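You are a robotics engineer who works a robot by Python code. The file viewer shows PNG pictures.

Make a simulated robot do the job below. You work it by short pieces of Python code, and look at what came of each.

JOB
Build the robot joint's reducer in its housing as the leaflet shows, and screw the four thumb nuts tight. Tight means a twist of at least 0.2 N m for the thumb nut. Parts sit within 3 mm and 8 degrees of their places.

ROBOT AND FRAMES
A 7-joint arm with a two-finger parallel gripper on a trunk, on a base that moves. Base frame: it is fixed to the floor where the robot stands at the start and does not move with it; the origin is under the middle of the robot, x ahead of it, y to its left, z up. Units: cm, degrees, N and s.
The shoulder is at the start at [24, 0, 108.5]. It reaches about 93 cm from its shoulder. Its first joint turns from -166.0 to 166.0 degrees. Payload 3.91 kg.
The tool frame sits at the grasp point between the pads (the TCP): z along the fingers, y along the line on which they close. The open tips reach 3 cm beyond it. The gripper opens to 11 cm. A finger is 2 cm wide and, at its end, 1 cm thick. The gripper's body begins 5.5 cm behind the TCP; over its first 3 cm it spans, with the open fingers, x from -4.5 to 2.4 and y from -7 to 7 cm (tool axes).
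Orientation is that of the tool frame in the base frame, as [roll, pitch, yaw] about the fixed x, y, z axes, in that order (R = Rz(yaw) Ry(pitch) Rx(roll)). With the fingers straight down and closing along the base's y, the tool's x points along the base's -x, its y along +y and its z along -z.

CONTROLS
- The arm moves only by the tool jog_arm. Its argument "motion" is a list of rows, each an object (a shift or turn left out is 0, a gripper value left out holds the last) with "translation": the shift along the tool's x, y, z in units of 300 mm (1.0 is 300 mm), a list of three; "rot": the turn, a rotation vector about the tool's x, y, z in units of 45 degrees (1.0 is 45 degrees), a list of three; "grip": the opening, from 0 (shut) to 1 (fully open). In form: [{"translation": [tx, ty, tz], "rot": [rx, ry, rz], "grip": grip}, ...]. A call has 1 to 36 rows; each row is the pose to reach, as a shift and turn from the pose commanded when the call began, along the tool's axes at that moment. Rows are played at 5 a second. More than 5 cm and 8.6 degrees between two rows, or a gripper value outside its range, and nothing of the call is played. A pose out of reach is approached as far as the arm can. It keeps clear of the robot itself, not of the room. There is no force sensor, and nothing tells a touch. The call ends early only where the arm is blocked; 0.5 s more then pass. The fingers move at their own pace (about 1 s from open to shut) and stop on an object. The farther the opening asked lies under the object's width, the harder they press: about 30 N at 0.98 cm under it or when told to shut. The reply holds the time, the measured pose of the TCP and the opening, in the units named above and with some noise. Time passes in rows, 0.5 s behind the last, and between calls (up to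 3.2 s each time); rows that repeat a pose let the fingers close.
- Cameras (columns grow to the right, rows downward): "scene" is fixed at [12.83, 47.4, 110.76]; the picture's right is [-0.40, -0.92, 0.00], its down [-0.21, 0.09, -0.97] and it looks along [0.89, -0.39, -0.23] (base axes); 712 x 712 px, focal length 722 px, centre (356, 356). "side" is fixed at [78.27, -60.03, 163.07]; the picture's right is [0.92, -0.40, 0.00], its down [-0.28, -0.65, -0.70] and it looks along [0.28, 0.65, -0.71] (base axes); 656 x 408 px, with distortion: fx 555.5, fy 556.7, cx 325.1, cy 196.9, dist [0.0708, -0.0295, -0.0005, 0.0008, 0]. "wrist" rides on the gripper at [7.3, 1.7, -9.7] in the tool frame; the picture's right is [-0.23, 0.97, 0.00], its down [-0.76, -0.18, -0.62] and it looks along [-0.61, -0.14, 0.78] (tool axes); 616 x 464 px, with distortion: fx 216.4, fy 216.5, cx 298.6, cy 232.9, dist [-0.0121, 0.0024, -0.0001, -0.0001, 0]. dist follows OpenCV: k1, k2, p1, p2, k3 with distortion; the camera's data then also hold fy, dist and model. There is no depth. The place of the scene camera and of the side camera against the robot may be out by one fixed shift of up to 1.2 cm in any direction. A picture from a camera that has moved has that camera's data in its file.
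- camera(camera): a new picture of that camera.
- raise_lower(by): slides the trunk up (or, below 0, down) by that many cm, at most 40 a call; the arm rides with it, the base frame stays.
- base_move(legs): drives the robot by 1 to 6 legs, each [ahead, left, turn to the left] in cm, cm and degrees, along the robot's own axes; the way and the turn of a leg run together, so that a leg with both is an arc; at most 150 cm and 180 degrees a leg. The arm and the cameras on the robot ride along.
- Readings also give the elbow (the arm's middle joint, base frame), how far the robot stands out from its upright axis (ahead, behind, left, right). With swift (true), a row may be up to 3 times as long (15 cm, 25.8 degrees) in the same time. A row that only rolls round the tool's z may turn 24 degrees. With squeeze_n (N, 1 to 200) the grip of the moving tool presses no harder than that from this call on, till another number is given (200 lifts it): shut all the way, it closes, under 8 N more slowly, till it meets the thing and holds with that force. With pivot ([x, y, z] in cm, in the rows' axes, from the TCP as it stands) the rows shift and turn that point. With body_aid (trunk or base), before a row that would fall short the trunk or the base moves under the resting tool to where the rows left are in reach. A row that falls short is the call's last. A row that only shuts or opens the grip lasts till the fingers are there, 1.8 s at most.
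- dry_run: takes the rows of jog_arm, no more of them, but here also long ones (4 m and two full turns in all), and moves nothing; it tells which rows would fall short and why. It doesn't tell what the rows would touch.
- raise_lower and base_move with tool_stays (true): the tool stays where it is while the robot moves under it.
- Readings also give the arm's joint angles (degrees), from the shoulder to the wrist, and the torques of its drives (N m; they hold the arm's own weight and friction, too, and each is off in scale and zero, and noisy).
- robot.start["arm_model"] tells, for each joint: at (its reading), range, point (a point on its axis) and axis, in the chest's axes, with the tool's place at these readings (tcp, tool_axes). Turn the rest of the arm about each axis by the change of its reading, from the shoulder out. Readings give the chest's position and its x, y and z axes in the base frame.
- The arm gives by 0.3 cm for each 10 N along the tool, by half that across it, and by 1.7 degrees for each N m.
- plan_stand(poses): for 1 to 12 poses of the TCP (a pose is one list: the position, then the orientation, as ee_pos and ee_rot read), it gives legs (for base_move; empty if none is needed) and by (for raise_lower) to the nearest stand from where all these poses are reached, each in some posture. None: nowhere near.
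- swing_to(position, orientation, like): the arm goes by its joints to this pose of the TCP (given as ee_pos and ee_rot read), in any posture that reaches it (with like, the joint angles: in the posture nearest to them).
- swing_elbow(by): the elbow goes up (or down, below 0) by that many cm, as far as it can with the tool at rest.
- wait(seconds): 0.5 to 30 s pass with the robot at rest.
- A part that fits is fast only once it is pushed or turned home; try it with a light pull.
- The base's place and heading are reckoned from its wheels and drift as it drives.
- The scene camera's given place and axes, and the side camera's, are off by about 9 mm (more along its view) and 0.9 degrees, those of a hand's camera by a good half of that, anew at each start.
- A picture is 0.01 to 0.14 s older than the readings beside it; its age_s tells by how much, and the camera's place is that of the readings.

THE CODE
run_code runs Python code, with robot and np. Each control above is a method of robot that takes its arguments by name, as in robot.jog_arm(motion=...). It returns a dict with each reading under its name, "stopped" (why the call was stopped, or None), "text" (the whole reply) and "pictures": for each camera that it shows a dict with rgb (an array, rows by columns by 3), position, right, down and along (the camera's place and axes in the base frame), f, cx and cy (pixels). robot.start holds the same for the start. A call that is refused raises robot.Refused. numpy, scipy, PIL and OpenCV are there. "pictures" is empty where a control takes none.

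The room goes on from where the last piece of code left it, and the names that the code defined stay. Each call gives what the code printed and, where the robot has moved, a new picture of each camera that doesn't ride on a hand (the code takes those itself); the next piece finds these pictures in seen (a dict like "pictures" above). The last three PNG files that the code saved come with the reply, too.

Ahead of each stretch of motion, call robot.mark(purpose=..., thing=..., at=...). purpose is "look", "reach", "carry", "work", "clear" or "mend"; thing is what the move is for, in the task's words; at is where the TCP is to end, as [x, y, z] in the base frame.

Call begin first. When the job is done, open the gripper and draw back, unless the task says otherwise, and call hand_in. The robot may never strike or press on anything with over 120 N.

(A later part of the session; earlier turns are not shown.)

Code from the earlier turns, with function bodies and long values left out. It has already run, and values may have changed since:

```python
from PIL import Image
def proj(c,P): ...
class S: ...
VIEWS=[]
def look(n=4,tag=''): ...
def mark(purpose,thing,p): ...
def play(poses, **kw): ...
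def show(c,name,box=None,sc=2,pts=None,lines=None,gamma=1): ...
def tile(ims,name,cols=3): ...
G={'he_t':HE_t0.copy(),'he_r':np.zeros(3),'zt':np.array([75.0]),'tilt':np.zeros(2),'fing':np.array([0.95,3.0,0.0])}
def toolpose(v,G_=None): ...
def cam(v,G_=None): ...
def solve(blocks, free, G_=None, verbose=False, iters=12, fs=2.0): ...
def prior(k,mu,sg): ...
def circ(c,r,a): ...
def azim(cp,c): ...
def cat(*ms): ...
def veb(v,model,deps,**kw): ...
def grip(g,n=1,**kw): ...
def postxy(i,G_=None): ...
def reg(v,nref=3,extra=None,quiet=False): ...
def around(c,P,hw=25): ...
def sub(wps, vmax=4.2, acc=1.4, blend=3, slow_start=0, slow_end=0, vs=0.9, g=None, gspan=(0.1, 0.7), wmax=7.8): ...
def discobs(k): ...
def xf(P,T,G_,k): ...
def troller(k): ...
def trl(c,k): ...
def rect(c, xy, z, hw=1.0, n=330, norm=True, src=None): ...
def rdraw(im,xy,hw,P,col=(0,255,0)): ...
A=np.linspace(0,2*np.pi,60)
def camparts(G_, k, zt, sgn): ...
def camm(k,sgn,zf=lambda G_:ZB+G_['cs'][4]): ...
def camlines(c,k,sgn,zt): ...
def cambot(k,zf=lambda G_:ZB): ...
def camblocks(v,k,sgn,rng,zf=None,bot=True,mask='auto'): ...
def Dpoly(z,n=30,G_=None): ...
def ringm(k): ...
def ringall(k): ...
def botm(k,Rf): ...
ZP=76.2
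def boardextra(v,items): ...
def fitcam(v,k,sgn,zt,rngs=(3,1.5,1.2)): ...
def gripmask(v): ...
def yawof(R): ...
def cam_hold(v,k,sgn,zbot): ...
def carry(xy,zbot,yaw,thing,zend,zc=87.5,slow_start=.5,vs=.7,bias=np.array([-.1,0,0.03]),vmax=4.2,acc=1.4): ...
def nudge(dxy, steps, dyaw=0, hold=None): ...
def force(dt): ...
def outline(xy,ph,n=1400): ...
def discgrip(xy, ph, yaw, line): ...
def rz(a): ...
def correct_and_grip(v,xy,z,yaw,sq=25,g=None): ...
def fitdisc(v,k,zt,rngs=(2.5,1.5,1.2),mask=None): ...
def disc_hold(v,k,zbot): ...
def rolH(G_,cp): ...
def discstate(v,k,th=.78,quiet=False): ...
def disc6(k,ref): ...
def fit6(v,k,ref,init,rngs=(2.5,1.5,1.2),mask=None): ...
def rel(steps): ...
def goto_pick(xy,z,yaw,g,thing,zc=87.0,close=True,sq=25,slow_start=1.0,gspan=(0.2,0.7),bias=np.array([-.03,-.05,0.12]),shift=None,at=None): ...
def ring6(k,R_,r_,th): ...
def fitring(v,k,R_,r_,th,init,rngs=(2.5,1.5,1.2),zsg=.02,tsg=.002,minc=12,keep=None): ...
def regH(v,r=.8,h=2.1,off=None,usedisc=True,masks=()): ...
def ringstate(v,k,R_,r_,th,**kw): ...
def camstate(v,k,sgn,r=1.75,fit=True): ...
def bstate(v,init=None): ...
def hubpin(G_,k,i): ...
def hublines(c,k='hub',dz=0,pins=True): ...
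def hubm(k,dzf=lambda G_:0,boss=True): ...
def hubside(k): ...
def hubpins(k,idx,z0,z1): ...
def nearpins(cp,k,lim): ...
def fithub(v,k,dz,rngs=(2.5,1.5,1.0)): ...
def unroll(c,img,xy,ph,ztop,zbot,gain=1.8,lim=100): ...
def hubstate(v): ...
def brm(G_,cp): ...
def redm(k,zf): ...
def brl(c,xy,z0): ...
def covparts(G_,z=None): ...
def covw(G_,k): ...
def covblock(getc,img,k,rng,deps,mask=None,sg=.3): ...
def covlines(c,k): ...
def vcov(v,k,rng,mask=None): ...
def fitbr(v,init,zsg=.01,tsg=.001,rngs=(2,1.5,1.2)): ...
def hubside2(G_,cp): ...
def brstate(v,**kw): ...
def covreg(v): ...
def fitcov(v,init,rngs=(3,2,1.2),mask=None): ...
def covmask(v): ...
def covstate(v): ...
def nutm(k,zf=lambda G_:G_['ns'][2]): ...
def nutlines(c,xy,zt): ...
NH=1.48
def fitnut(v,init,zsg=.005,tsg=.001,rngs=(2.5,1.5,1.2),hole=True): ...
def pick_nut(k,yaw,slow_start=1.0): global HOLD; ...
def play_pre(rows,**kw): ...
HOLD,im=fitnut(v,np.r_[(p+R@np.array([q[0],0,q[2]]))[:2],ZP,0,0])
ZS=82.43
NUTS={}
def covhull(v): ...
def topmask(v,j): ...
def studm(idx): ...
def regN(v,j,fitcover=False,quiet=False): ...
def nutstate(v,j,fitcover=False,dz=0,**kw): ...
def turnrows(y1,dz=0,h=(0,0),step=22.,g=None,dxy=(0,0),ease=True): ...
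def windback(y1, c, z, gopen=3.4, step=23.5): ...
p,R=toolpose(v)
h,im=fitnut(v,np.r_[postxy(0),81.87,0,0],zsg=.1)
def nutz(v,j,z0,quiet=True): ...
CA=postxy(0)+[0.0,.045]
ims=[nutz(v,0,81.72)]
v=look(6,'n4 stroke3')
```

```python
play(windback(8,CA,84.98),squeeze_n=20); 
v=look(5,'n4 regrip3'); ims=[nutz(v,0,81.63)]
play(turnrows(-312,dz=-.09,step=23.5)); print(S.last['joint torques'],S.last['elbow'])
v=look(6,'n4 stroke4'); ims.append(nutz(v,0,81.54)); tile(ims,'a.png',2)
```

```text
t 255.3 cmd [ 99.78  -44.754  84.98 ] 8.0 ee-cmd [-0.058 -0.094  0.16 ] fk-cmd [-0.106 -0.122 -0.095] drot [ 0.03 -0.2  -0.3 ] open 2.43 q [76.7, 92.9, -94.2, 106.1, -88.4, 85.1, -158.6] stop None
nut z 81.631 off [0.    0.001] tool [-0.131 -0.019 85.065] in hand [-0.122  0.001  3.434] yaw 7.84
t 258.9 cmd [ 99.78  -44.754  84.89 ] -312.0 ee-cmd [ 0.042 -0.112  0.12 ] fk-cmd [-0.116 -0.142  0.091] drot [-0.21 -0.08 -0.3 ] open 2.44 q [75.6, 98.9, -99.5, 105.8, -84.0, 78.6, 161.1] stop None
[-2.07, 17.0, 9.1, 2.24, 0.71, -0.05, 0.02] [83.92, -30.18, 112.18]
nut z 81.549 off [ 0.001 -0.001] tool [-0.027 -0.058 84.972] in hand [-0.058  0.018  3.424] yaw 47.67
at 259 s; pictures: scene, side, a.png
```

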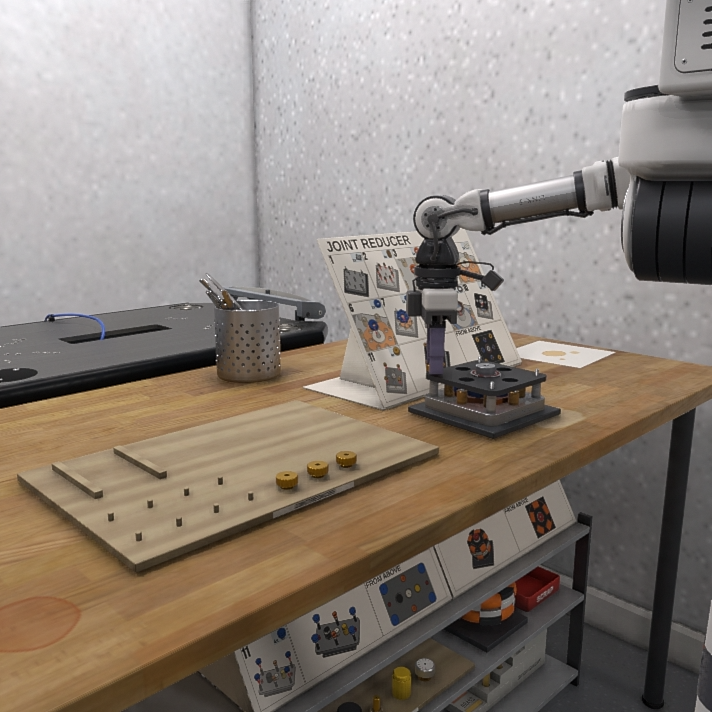

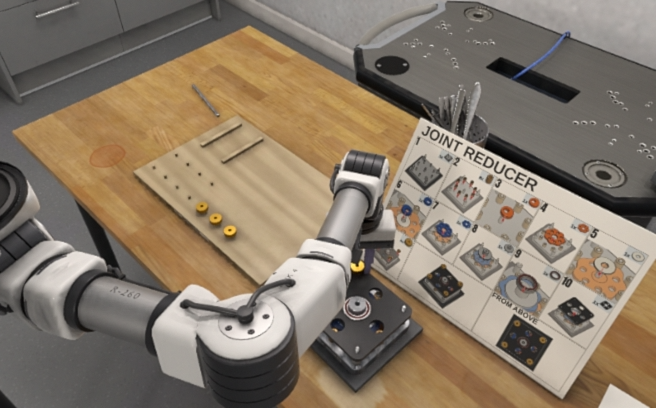

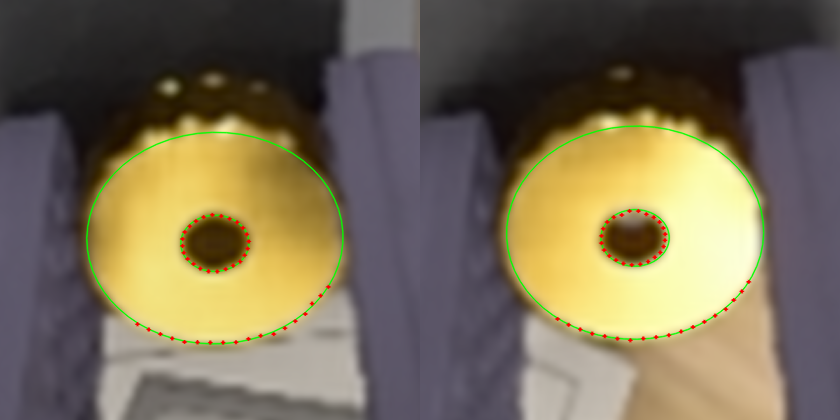

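```python
play(windback(8,CA+[.03,.01],84.89),squeeze_n=20); print(S.last['joint torques'],S.last['chest position'])
v=look(5,'n4 regrip4'); ims=[nutz(v,0,81.55)]
def feel(first,step,ymin,thr=.14,pitch=.1):
    d=first
    while True:
        y1=max(S.yaw-d,ymin); play(turnrows(y1,dz=-pitch*(S.yaw-y1)/360,step=23.5,ease=False)); t=S.last['joint torques'][6]; print('   yaw',S.yaw,'tq7',t)
        if abs(t-.02)>thr or S.yaw<=ymin: return t
        d=step
feel(94,23,-312)
v=look(6,'n4 stroke5'); ims.append(nutz(v,0,81.5)); tile(ims,'a.png',2)
```

```text
t 263.7 cmd [ 99.81  -44.744  84.89 ] 8.0 ee-cmd [ 0.021 -0.072 -0.07 ] fk-cmd [ 0.014 -0.014  0.027] drot [-0.03  0.2  -0.2 ] open 2.45 q [76.3, 93.6, -94.4, 105.7, -87.7, 84.8, -158.7] stop None
[-1.48, 17.81, 9.87, 3.04, 0.57, -0.12, 0.03] [50.91, -6.95, 106.56]
nut z 81.555 off [0.    0.002] tool [ 0.015  0.008 84.953] in hand [ 0.016 -0.003  3.399] yaw 7.86
t 265.0 cmd [ 99.81  -44.744  84.864] -86.0 ee-cmd [-0.012 -0.102 -0.074] fk-cmd [ 0.086 -0.08  -0.069] drot [-0.19 -0.11  0.  ] open 2.45 q [76.3, 95.1, -95.4, 105.9, -86.7, 83.4, -64.9] stop None
   yaw -86.0 tq7 0.05
t 265.6 cmd [ 99.81  -44.744  84.858] -109.0 ee-cmd [-0.022 -0.098 -0.067] fk-cmd [ 0.057 -0.136 -0.031] drot [-0.41  0.03  0.2 ] open 2.45 q [76.2, 95.8, -95.9, 105.9, -86.3, 82.9, -42.1] stop None
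   yaw -109.0 tq7 0.09
t 266.2 cmd [ 99.81  -44.744  84.851] -132.0 ee-cmd [-0.037 -0.082 -0.071] fk-cmd [ 0.095 -0.079 -0.054] drot [-0.35 -0.09  0.1 ] open 2.45 q [76.1, 96.4, -96.4, 105.9, -85.8, 82.2, -19.1] stop None
   yaw -132.0 tq7 0.08
t 266.8 cmd [ 99.81  -44.744  84.845] -155.0 ee-cmd [-0.035 -0.104  0.005] fk-cmd [ 0.056 -0.088 -0.018] drot [-0.18 -0.08  0.2 ] open 2.45 q [76.2, 97.1, -96.9, 106.0, -85.2, 81.3, 3.9] stop None
   yaw -155.0 tq7 0.15
t 267.5 cmd [ 99.81  -44.744  84.838] -178.0 ee-cmd [-0.031 -0.095  0.002] fk-cmd [ 0.057 -0.151 -0.036] drot [0.1 0.1 0.3] open 2.45 q [76.1, 97.8, -97.5, 105.8, -84.4, 80.6, 26.4] stop None
   yaw -178.0 tq7 0.21
nut z 81.569 off [-0.    -0.004] tool [-0.054 -0.016 84.9  ] in hand [0.058 0.004 3.33 ] yaw -177.62
at 267 s; pictures: scene, side, a.png
```

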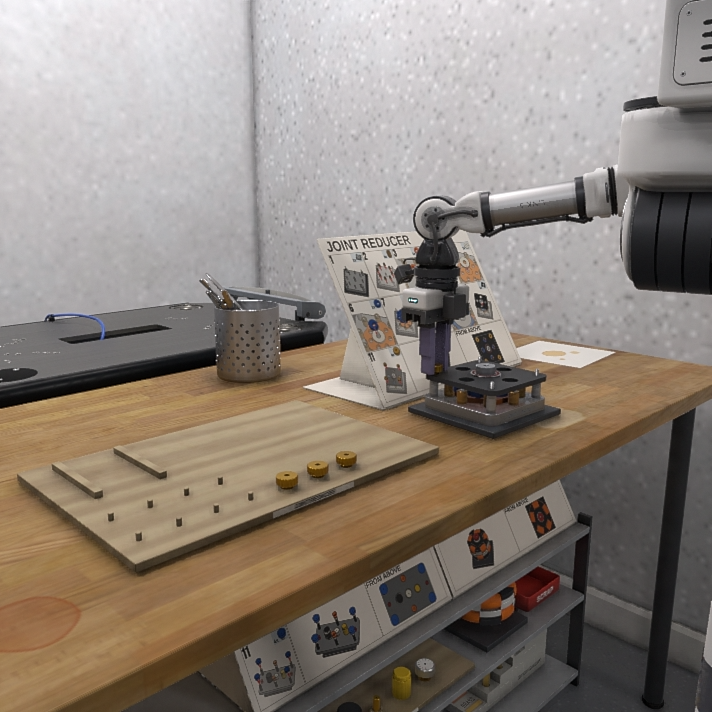

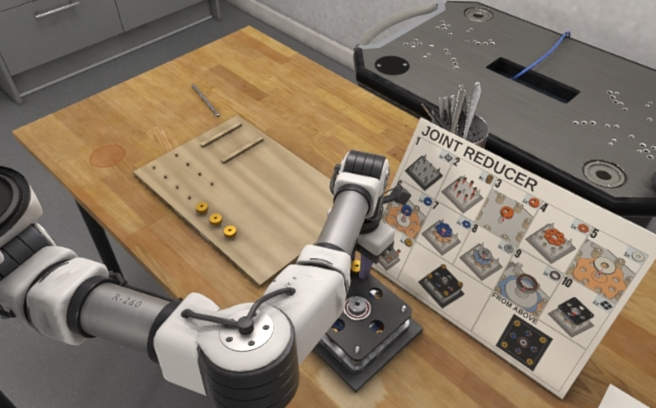

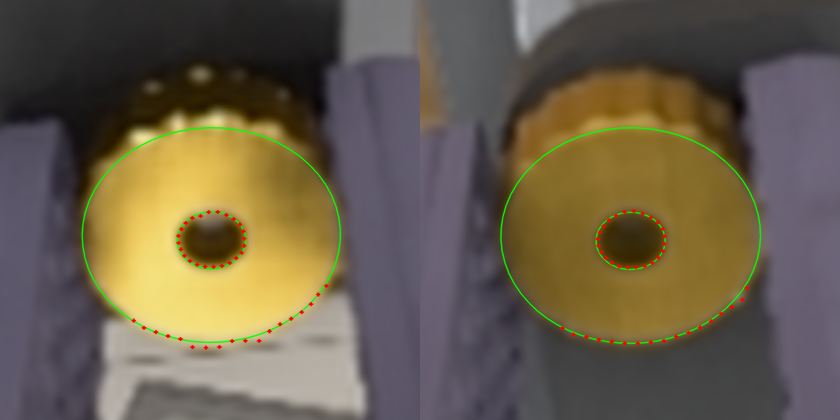

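```python
L=np.array([[l[3]['joint angles'][6],l[3]['joint torques'][6],l[3]['time_s']] for l in S.log if 'joint torques' in l[3]])
L0=L[L[:,2]<228]
for a in range(-170,170,40):
    m=(L0[:,0]>=a)&(L0[:,0]<a+40)
    if m.any(): print(a,m.sum(),L0[m,1].mean().round(3),L0[m,1].std().round(3))
ts=[robot.camera(camera='wrist').get('joint torques',[0]*7)[6] for i in range(10)]; print(ts,np.mean(ts))
```

```text
-170 14 0.027 0.04
-130 13 0.005 0.024
-90 39 0.025 0.034
-50 31 0.026 0.025
-10 6 0.012 0.023
30 1 0.07 0.0
[0, 0, 0, 0, 0, 0, 0, 0, 0, 0] 0.0
at 267 s; pictures: none, as the robot has not moved
```

```python
v0=v
t=feel(23,23,-250,thr=.30)
v=look(6,'n4 tight'); im=nutz(v,0,81.5); tile([ims[1],im],'a.png',2)
Image.fromarray(v['rgb']).resize((1232,928),Image.LANCZOS).save('b.png')
```

```text
t 268.2 cmd [ 99.81  -44.744  84.832] -201.0 ee-cmd [-0.04  -0.091  0.008] fk-cmd [-0.062 -0.053  0.109] drot [ 0.09 -0.04  0.3 ] open 2.46 q [76.1, 98.2, -97.7, 105.9, -84.0, 80.3, 49.4] stop None
   yaw -201.0 tq7 0.2
t 268.7 cmd [ 99.81  -44.744  84.826] -224.0 ee-cmd [-0.029 -0.063  0.004] fk-cmd [-0.043  0.011  0.108] drot [-0.07 -0.07  0.2 ] open 2.43 q [75.8, 99.2, -98.5, 105.9, -83.3, 79.4, 72.5] stop None
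   yaw -224.0 tq7 0.21
t 269.5 cmd [ 99.81  -44.744  84.819] -247.0 ee-cmd [-0.02  -0.067  0.011] fk-cmd [-0.011 -0.034  0.103] drot [ 0.  -0.   0.4] open 2.41 q [75.7, 100.2, -99.3, 105.9, -82.6, 78.3, 95.3] stop None
   yaw -247.0 tq7 0.31
t 270.0 cmd [ 99.81  -44.744  84.818] -250.0 ee-cmd [-0.11  -0.021  0.052] fk-cmd [-0.052  0.089  0.082] drot [-0.12 -0.26  0.5 ] open 2.43 q [75.8, 99.8, -98.8, 106.1, -83.0, 78.8, 98.3] stop None
   yaw -250.0 tq7 0.24
nut z 81.473 off [-0.001  0.   ] tool [-0.041  0.064 84.865] in hand [ 0.069 -0.004  3.393] yaw 110.73
at 270 s; pictures: scene, side, a.png, b.png
```

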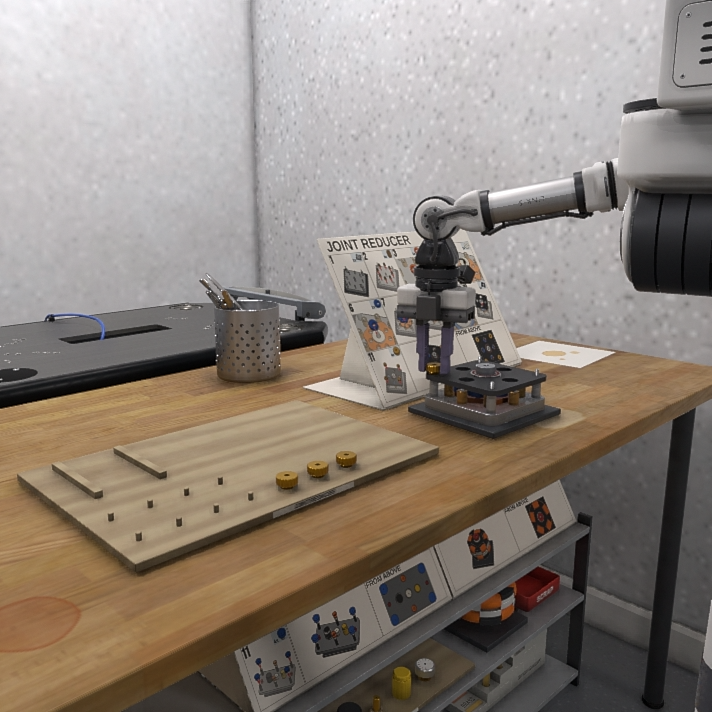

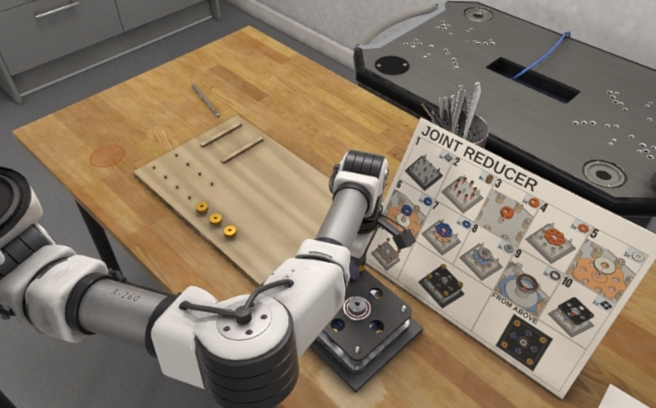

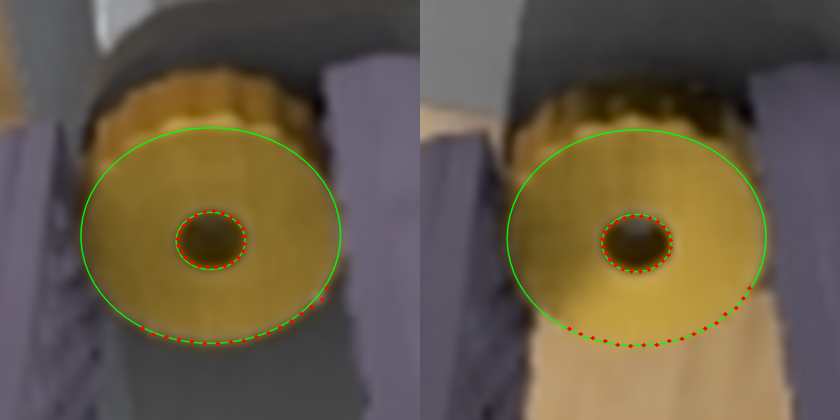

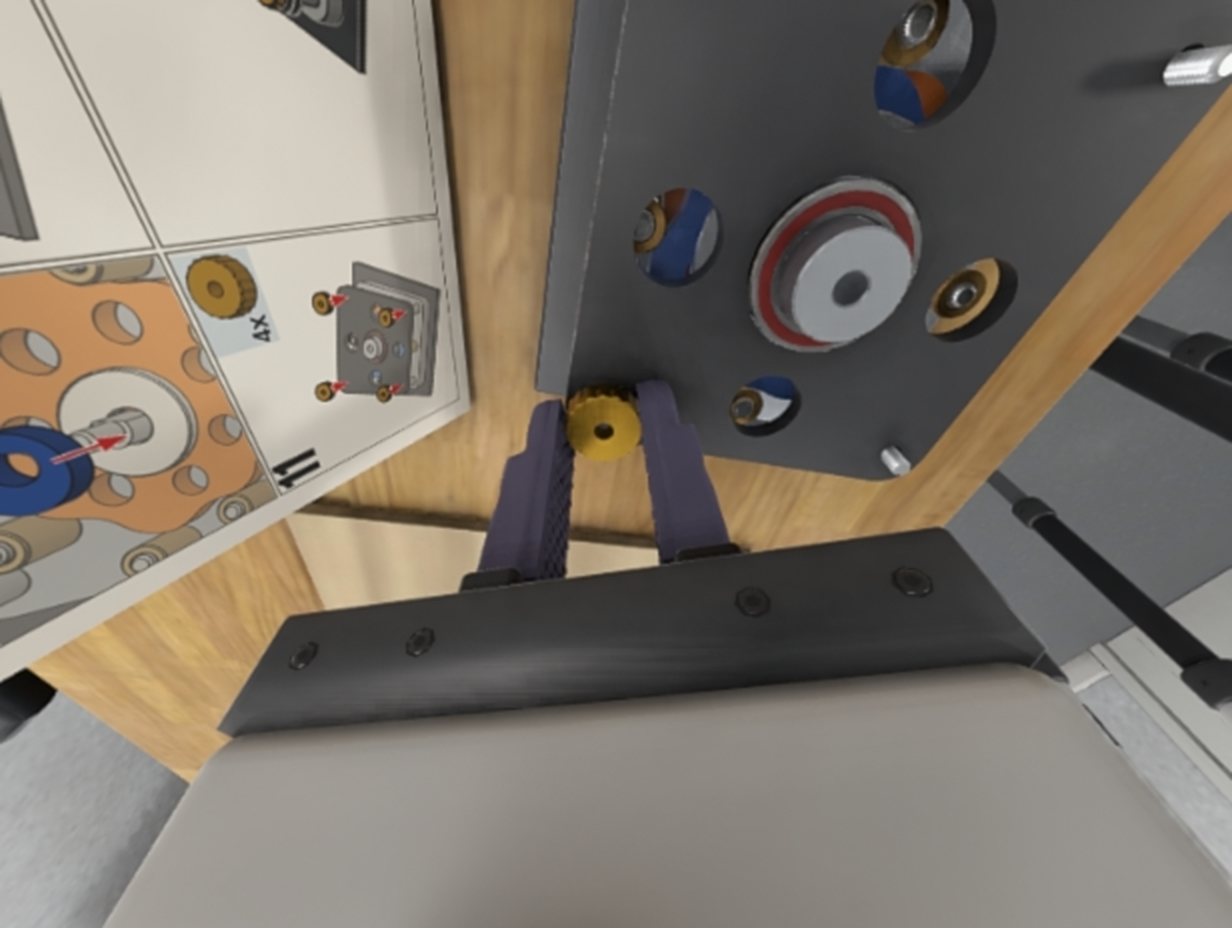

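```python
for k,d in enumerate([20,20]):
    play(turnrows(S.yaw-d,step=10,ease=False),squeeze_n=200); print('   ',S.last['joint torques'])
    if S.last['joint torques'][6]>.42: break
v=look(6,'n4 tight2'); im2=nutz(v,0,81.5); tile([im,im2],'a.png',2)
```

```text
t 271.0 cmd [ 99.81  -44.744  84.818] -270.0 ee-cmd [-0.08  -0.     0.052] fk-cmd [-0.011  0.054  0.118] drot [ 0.3 -0.2 -0. ] open 2.44 q [75.7, 100.7, -99.5, 105.9, -82.0, 77.8, 118.4] stop None
    [1.0, 18.85, 8.38, 0.74, 0.07, 0.89, 0.15]
t 271.8 cmd [ 99.81  -44.744  84.818] -290.0 ee-cmd [-0.047  0.084  0.022] fk-cmd [0.043 0.067 0.11 ] drot [ 0.09 -0.03  0.3 ] open 2.41 q [75.4, 101.8, -100.4, 105.9, -81.3, 76.7, 138.1] stop None
    [1.54, 18.72, 8.2, 0.57, 0.2, 0.68, 0.32]
nut z 81.502 off [ 0.002 -0.001] tool [ 0.043  0.099 84.88 ] in hand [0.118 0.011 3.378] yaw 70.98
at 272 s; pictures: scene, side, a.png
```

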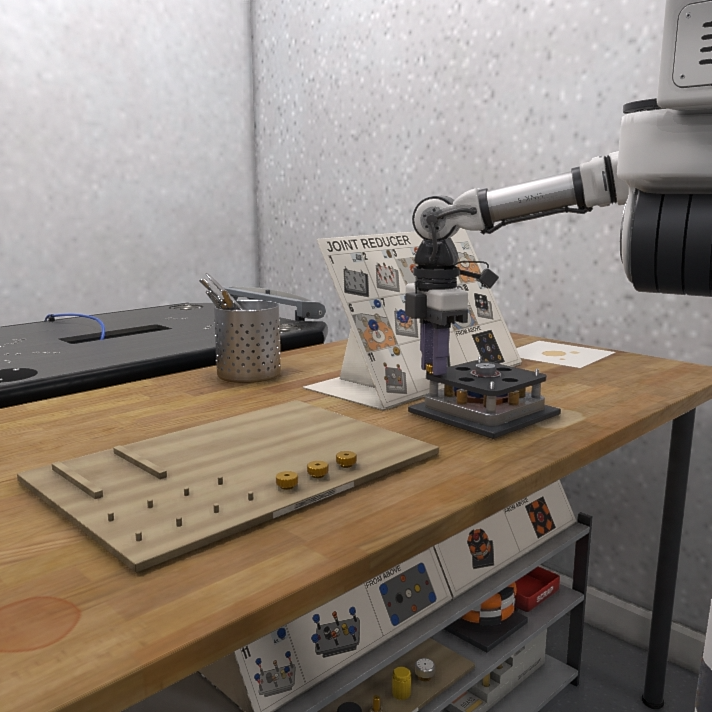

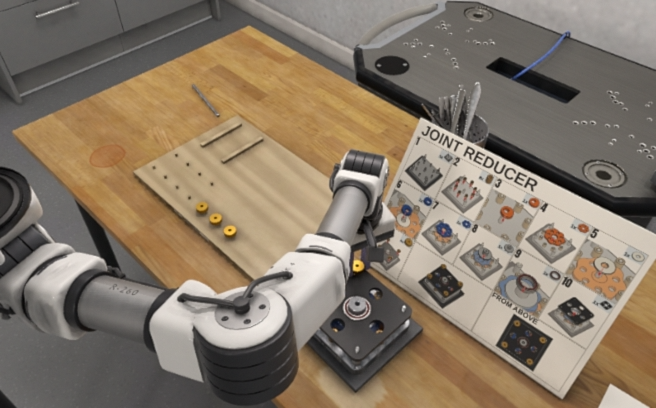

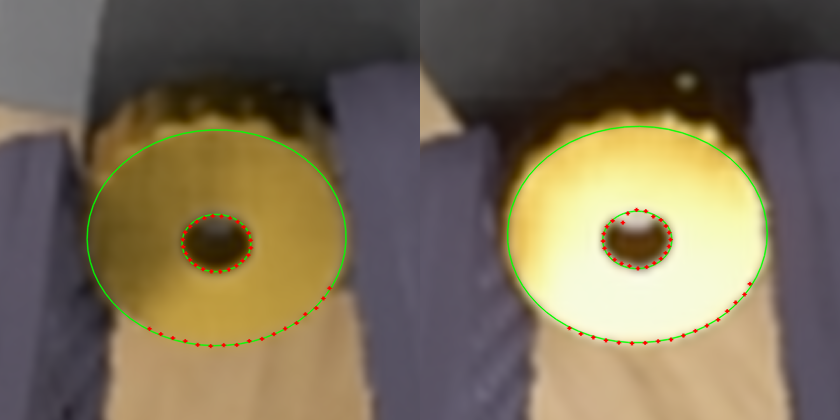

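```python
rec=[]
for k in range(5):
    play(turnrows(S.yaw-4.4,step=10,ease=False)); rec.append((S.yaw,S.last['opening'],S.last['joint torques'][6]))
print(np.array(rec))
v=look(6,'n4 tight3'); im3=nutz(v,0,81.5); tile([im2,im3],'a.png',2)
```

```text
t 272.4 cmd [ 99.81  -44.744  84.818] -294.4 ee-cmd [-0.045  0.061  0.022] fk-cmd [-0.023  0.044  0.052] drot [ 0.1  -0.26  0.4 ] open 2.41 q [75.5, 102.0, -100.6, 106.0, -81.1, 76.4, 142.3] stop None
t 272.8 cmd [ 99.81  -44.744  84.818] -298.8 ee-cmd [-0.049  0.052  0.022] fk-cmd [-0.012  0.002  0.029] drot [ 0.21 -0.45  0.6 ] open 2.41 q [75.5, 102.2, -100.8, 106.0, -81.0, 76.1, 146.6] stop None
t 273.4 cmd [ 99.81  -44.744  84.818] -303.2 ee-cmd [-0.039  0.048  0.022] fk-cmd [-0.015  0.03   0.06 ] drot [ 0.03 -0.14  0.3 ] open 2.41 q [75.3, 102.6, -101.1, 106.0, -80.8, 75.9, 151.2] stop None
t 273.9 cmd [ 99.81  -44.744  84.818] -307.6 ee-cmd [-0.043  0.039  0.022] fk-cmd [0.011 0.025 0.042] drot [ 0.04 -0.28  0.4 ] open 2.41 q [75.3, 102.8, -101.3, 106.0, -80.6, 75.5, 155.6] stop None
t 274.5 cmd [ 99.81  -44.744  84.818] -312.0 ee-cmd [-0.028  0.022  0.012] fk-cmd [ 0.151 -0.16   0.125] drot [-0.  -0.   0.6] open 2.41 q [75.2, 102.0, -101.0, 105.7, -81.2, 76.3, 159.7] stop None
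[[-294.4     2.41    0.36]
 [-298.8     2.41    0.36]
 [-303.2     2.41    0.39]
 [-307.6     2.41    0.39]
 [-312.      2.41    0.38]]
nut z 81.515 off [ 0.002 -0.003] tool [ 0.059  0.036 84.884] in hand [0.067 0.015 3.369] yaw 48.6
at 274 s; pictures: scene, side, a.png
```

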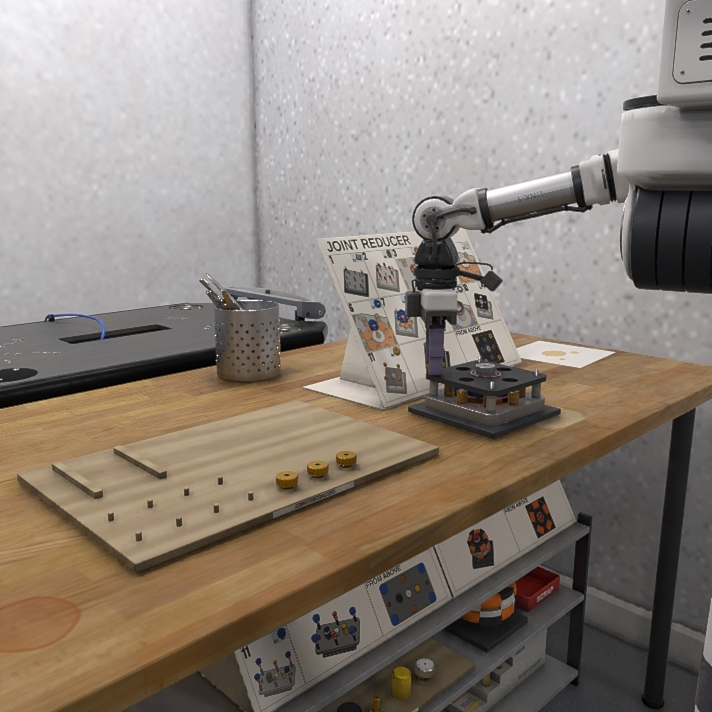

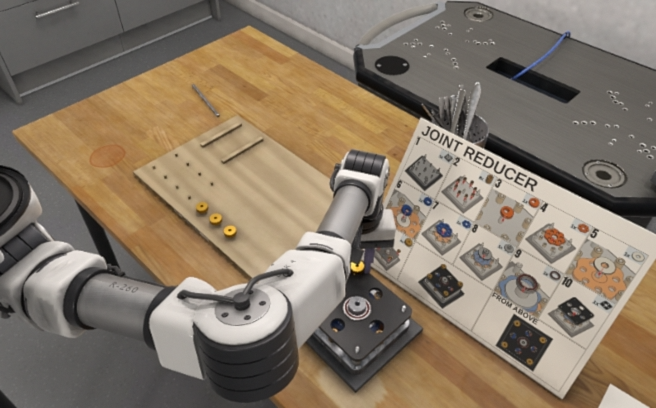

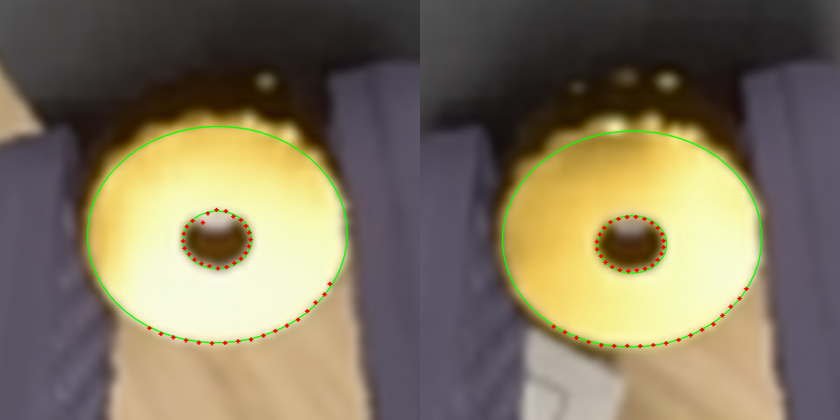

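```python
NUTS[0]=True
def fetch_nut(k,yaw):
    global HOLD
    mark('clear','thumb nut',S.p); grip(3.5)
    tgt=np.r_[G[k],79.68]-np.array([-.03,-.02,.08]); mark('reach','thumb nut',tgt); zc=88.3
    D=yaw-S.yaw
    rows=sub([(np.r_[S.p[:2],zc],S.yaw+.07*D),(np.r_[tgt[:2],zc],yaw-.06*D),(tgt+[0,0,2.],yaw),(tgt,yaw)],blend=[2.2,4.5,.8],slow_end=1.0,vs=.9,wmax=18)
    print(len(rows)); print(np.array([np.r_[r[0],r[1]] for r in rows]).round(1))
    return rows,tgt
rows,tgt=fetch_nut('n3',-3)
```

```text
t 275.4 cmd [ 99.81  -44.744  84.818] -312.0 ee-cmd [-0.03  -0.202 -0.038] fk-cmd [ 0.087 -0.167  0.043] drot [-0.14 -0.01  0.  ] open 3.51 q [75.2, 102.0, -101.1, 105.7, -81.1, 76.3, 160.3] stop None
22
[[  99.8  -44.7   85.4 -308.7]
 [  99.8  -44.7   86.8 -299.6]
 [  99.6  -44.1   88.2 -284.9]
 [  99.1  -42.5   88.3 -267.4]
 [  98.5  -40.7   88.3 -249.8]
 [  98.   -39.    88.3 -232.3]
 [  97.4  -37.2   88.3 -214.7]
 [  96.9  -35.5   88.3 -197.2]
 [  96.3  -33.7   88.3 -179.6]
 [  95.8  -32.    88.3 -162.1]
 [  95.2  -30.2   88.3 -144.5]
 [  94.7  -28.5   88.3 -127. ]
 [  94.1  -26.8   88.3 -109.4]
 [  93.6  -25.    88.3  -91.9]
 [  93.   -23.3   88.3  -74.3]
 [  92.5  -21.5   88.3  -56.8]
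 [  91.9  -19.8   88.3  -39.2]
 [  91.5  -18.3   87.2  -21.7]
 [  91.4  -18.    83.7   -8.9]
 [  91.4  -18.    81.4   -3.3]
 [  91.4  -18.    80.3   -3. ]
 [  91.4  -18.    79.6   -3. ]]
at 275 s; pictures: scene, side
```

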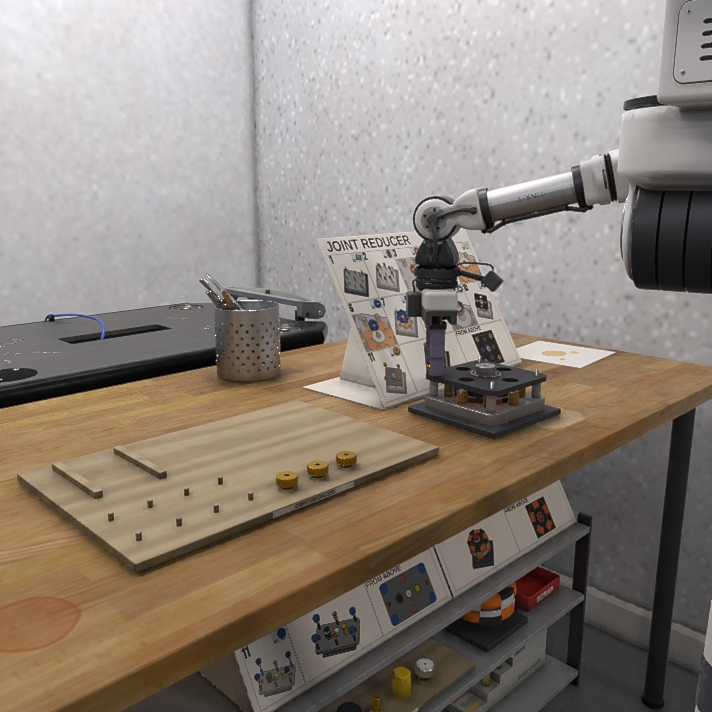

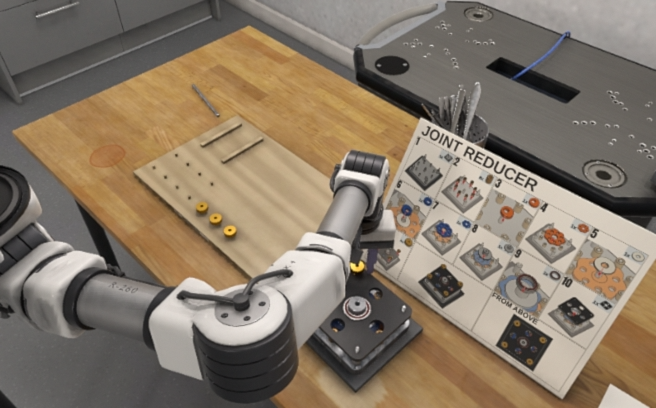

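```python
def take(k,rows,tgt,yaw):
    global HOLD
    play(rows+[(tgt,yaw,0)],swift=True,squeeze_n=200)
    assert 2.2<S.last['opening']<2.7
    v=look(5,k+' gripped'); reg(v); p,R=toolpose(v); q=R.T@(np.r_[G[k],ZP]-p); print('before',q)
    HOLD,im=fitnut(v,np.r_[(p+R@np.array([q[0],0,q[2]]))[:2],ZP,0,0]); return im
im=take('n3',rows,tgt,-3); Image.fromarray(im).save('a.png'); print(S.last['text'])
```

```text
t 280.5 cmd [ 91.363 -18.022  79.6  ] -3.0 ee-cmd [-0.159 -0.106 -0.33 ] fk-cmd [-0.251 -0.156 -0.231] drot [ 0.09 -0.2   0.1 ] open 2.43 q [53.4, 89.3, -100.3, 129.0, -97.3, 82.3, -100.9] stop None
reg 108 refs [90, 96, 98] [14, 11, 9] d [-0.219 -0.052 -0.188] [ 0.124 -0.263  0.131] sg [0.007 0.012 0.019]
before [-0.173  0.034  3.213]
nut [ 91.357 -18.07   76.2  ] tilt [-0.     0.002] in hand [-0.198  0.007  3.214]
time_s: 280.5
ee_pos: [91.53, 16.4, 79.27]
ee_rot: [179.9, 0.2, -161.5]
opening: 2.43
joint angles: [53.4, 89.3, -100.3, 129.0, -97.3, 82.3, -100.9]
joint torques: [-0.11, 15.79, 8.78, 2.65, 0.03, 0.2, 0.08]
elbow: [92.44, -19.54, 104.94]
joints allow a turn about the tool's z of: [280.0, -70.0]
trunk travel left (down, up): [-57.9, 10.3]
robot x, y, heading: [38.19, -12.21, 21.4]
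stands out: [64.8, 34.0, 34.0, 34.0]
chest position: [50.91, -7.04, 106.1]
chest axes: [[0.9311, 0.3647, 0.0], [-0.3647, 0.9311, 0.0], [0.0, 0.0, 1.0]]
at 281 s; pictures: scene, side, a.png
```

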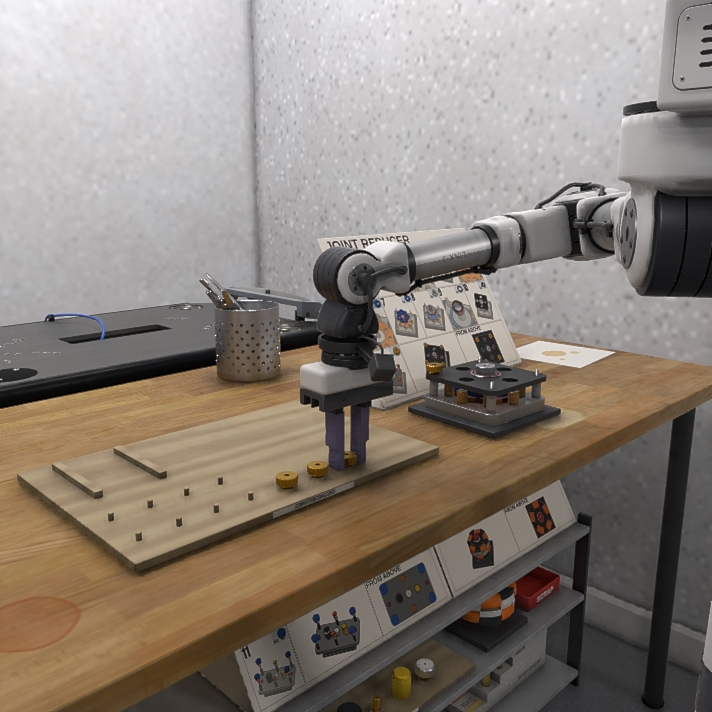

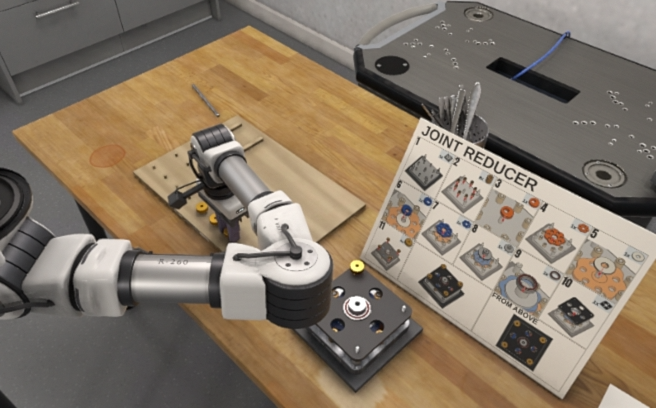

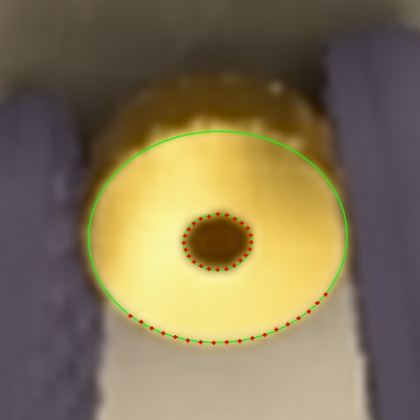

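```python
for j in range(4):
    m=[(l[3]['joint angles'][6]+l[2],l[0]) for l in S.log if 'joint angles' in l[3] and np.linalg.norm(l[0][:2]-postxy(j))<4.5 and abs(l[3]['joint angles'][6])<166]
    print(j,postxy(j),[(round(a,1),p.round(1)) for a,p in m[-2:]])
carry(postxy(2),ZS+.3,-6,'thumb nut',81.5,zc=88.5,slow_start=.8,bias=np.array([-.08,-.02,.06]))
v=look(6,'n3 hover'); im=nutstate(v,2); Image.fromarray(im).save('a.png')
Image.fromarray(v['rgb']).resize((1232,928),Image.LANCZOS).save('b.png')
```

```text
0 [ 99.78  -44.799] [(-152.3, array([ 99.8, -44.7,  84.8])), (-151.7, array([ 99.8, -44.7,  84.8]))]
1 [ 88.569 -44.363] [(-149.3, array([ 90.3, -46.2,  81.8])), (-149.3, array([ 90.3, -46.2,  81.8]))]
2 [ 88.133 -55.574] [(-162.7, array([ 89.9, -54.1,  81.6])), (-162.7, array([ 89.9, -54.1,  81.6]))]
3 [ 99.344 -56.01 ] [(-164.1, array([ 97.8, -54.1,  81.5])), (-164.6, array([ 97.8, -54.1,  81.5]))]
t 284.1 cmd [ 88.015 -55.54   85.884] -6.0 ee-cmd [-0.153  0.163  0.026] fk-cmd [-0.262 -0.037 -0.008] drot [ 0.11  0.09 -0.  ] open 2.43 q [100.0, 91.2, -90.3, 114.6, -89.1, 89.3, -159.3] stop None
reg 109 refs [42, 60, 63] [28, 28, 27] d [-0.215  0.104 -0.041] [ 0.065 -0.022  0.024] sg [0.004 0.004 0.003]
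nut [ 88.017 -55.446  82.629] tilt [-0.    -0.001] in hand [-0.215  0.009  3.214]
off stud [-0.116  0.128] tool [-0.333  0.138]
at 284 s; pictures: scene, side, a.png, b.png
```

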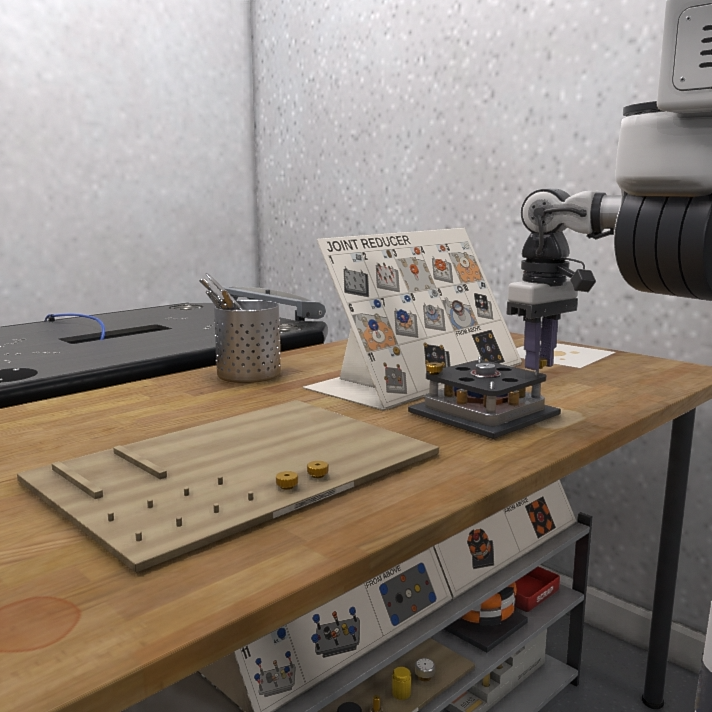

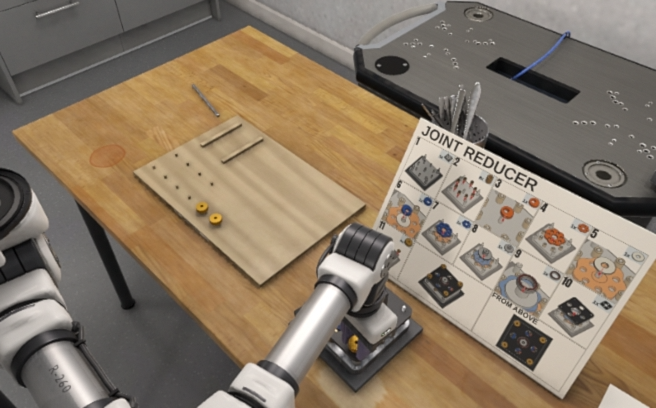

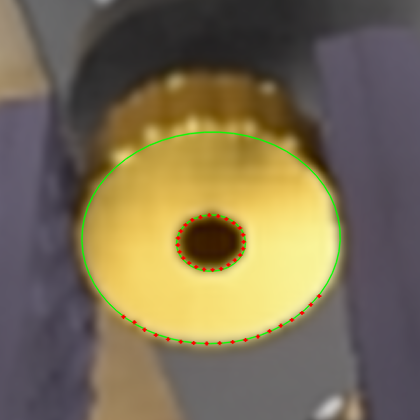

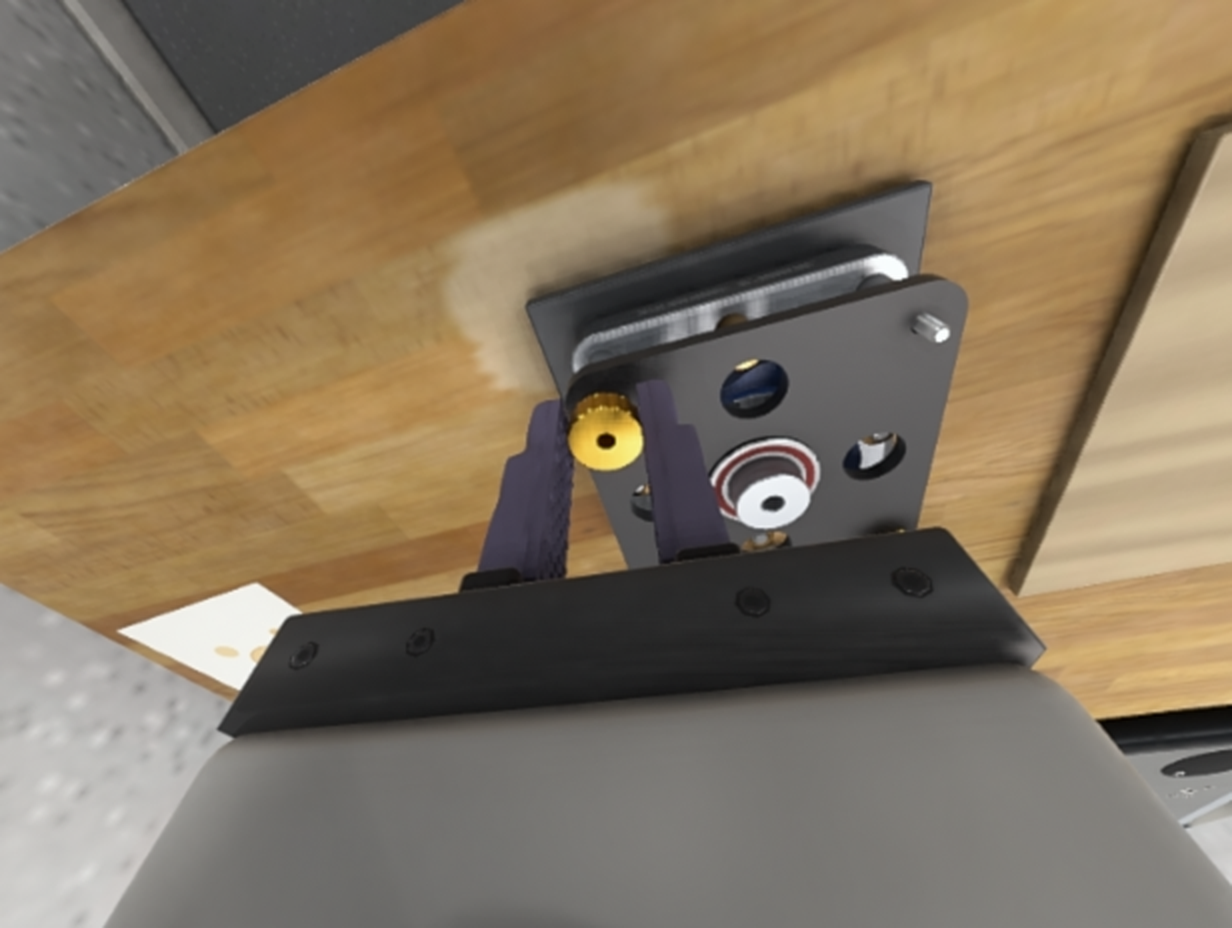

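```python
HOLD=np.array([-.21,.009,3.214]); TQ0=np.array(S.last['joint torques'])
dt=nudge(np.array([.11,-.12]),[0.02,0.2,0.45])
v=look(6,'n3 on stud'); im=nutstate(v,2); Image.fromarray(im).save('a.png')
```

```text
t 284.8 cmd [ 88.125 -55.66   85.434] -6.0 ee-cmd [-0.13  -0.091  0.226] fk-cmd [-0.222 -0.117  0.207] drot [ 0.2  -0.02  0.  ] open 2.43 q [99.8, 91.0, -90.6, 114.0, -89.3, 89.1, -159.7] stop None
dtorque [ 0.83 -0.46 -1.5   0.14 -0.36  0.07  0.03] force [0.5 1.4 3.6]
reg 110 refs [109, 42, 60] [41, 25, 25] d [-0.142 -0.036  0.178] [0.107 0.004 0.003] sg [0.003 0.004 0.003]
nut [ 88.198 -55.704  82.398] tilt [ 0.    -0.001] in hand [-0.215  0.008  3.214]
off stud [ 0.065 -0.13 ] tool [-0.15  -0.122]
at 285 s; pictures: scene, side, a.png
```

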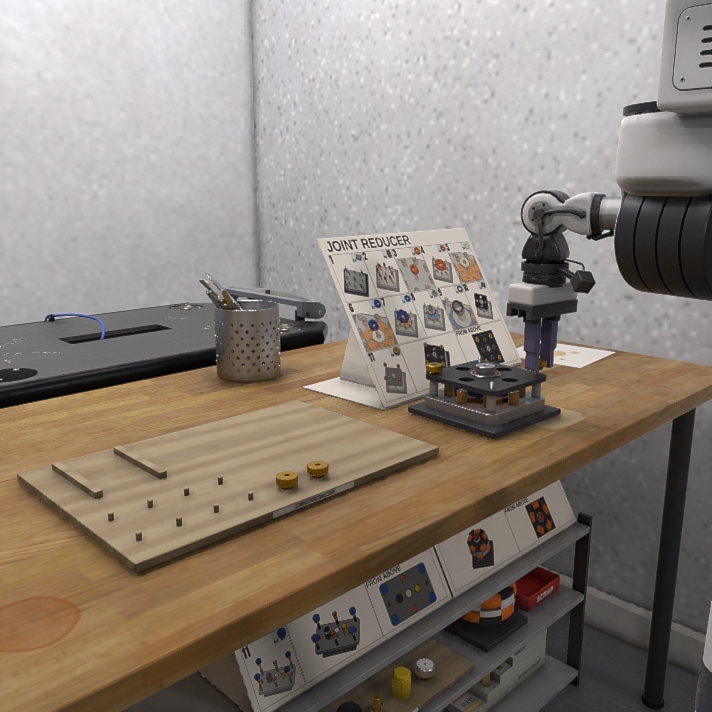

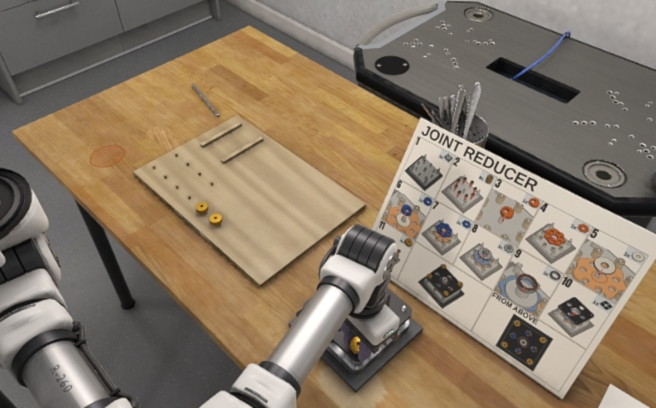

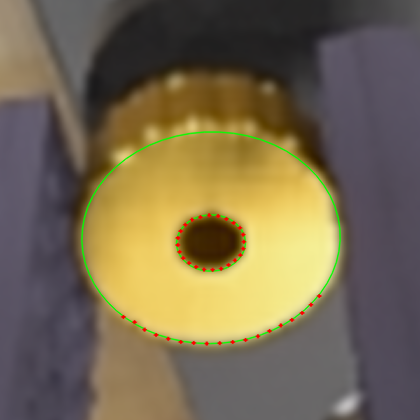

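```python
f=rel([(-.05,.10,.10),(-.05,.10,0)])
v=look(6,'n3 on stud 2'); im=nutstate(v,2); Image.fromarray(im).save('a.png')
```

```text
t 285.5 cmd [ 88.075 -55.56   85.434] -6.0 ee-cmd [-0.178 -0.056  0.026] fk-cmd [-0.193 -0.124 -0.012] drot [0.01 0.1  0.  ] open 2.43 q [99.8, 90.9, -90.8, 114.2, -89.5, 89.0, -159.5] stop None
force [ 0.6  0.2 -0.3]
reg 111 refs [110, 109, 42] [41, 42, 25] d [-0.145 -0.032  0.041] [-0.006 -0.011  0.019] sg [0.003 0.003 0.002]
nut [ 88.146 -55.605  82.26 ] tilt [-0.    -0.001] in hand [-0.215  0.01   3.214]
off stud [ 0.013 -0.031] tool [-0.203 -0.018]
at 286 s; pictures: scene, side, a.png
```

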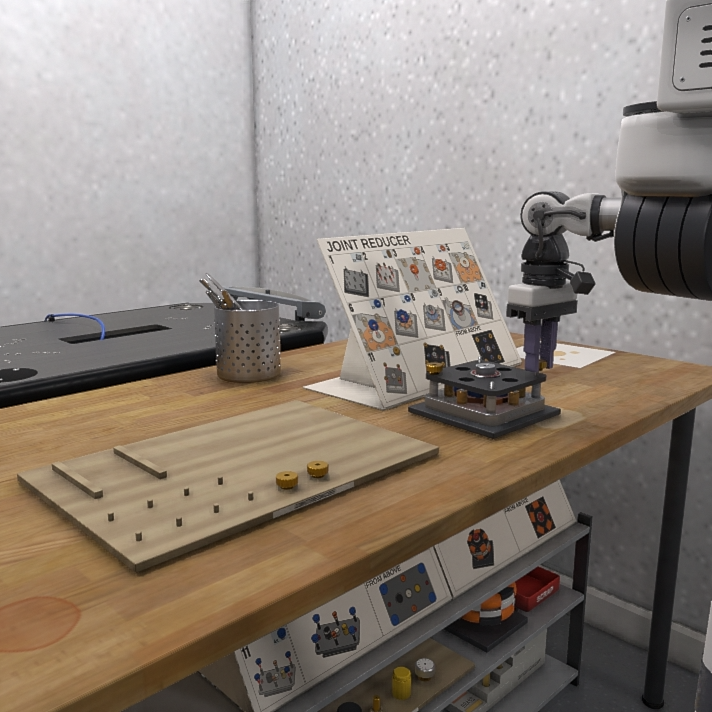

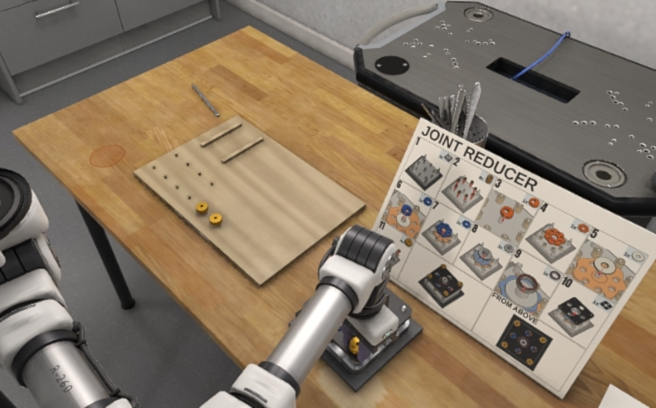

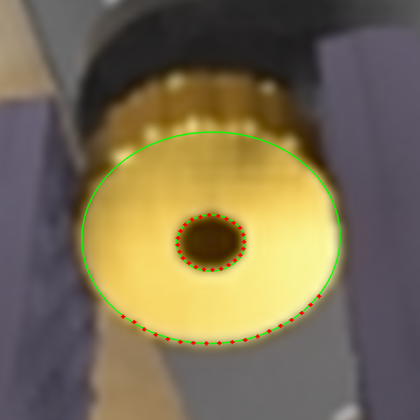

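```python
mark('work','thumb nut',np.r_[postxy(2),84.85])
def first_stroke(dz,y1,dxy,h):
    p0=S.p.copy(); pre=[(p0+[0,0,dz*.55],S.yaw,0),(p0+[0,0,dz],S.yaw,0)]; S.p=pre[-1][0]
    rows=turnrows(y1,dz=-.09,h=h,dxy=dxy,step=23.5); S.p=p0
    play(pre+rows); print(S.last['joint torques'],S.last['elbow'])
first_stroke(-.42,-326,(-.08,.04),HOLD[:2])
v=look(6,'n3 stroke1'); im=nutz(v,2,81.85); im2=nutstate(v,2); tile([im,im2],'a.png',2)
Image.fromarray(v['rgb']).resize((1232,928),Image.LANCZOS).save('b.png')
```

```text
t 289.3 cmd [ 88.036 -55.658  84.924] -326.0 ee-cmd [-0.058 -0.054  0.196] fk-cmd [-0.091 -0.102  0.093] drot [-0.11  0.17 -0.1 ] open 2.43 q [99.3, 97.6, -95.8, 114.1, -85.5, 81.7, 160.2] stop None
[0.27, 16.52, 7.72, 2.63, 0.62, 0.5, 0.0] [71.39, -37.2, 110.42]
nut z 81.861 off [-0.001  0.004] tool [-0.119 -0.081 85.002] in hand [-0.147  0.007  3.141] yaw 34.3
reg 112 refs [109, 111, 110] [32, 31, 31] d [-0.024  0.005  0.079] [-0.09  -0.004  0.305] sg [0.004 0.005 0.003]
nut [ 88.176 -55.534  81.788] tilt [ 0.001 -0.001] in hand [-0.205  0.011  3.214]
off stud [0.043 0.04 ] tool [-0.121 -0.079]
at 289 s; pictures: scene, side, a.png, b.png
```

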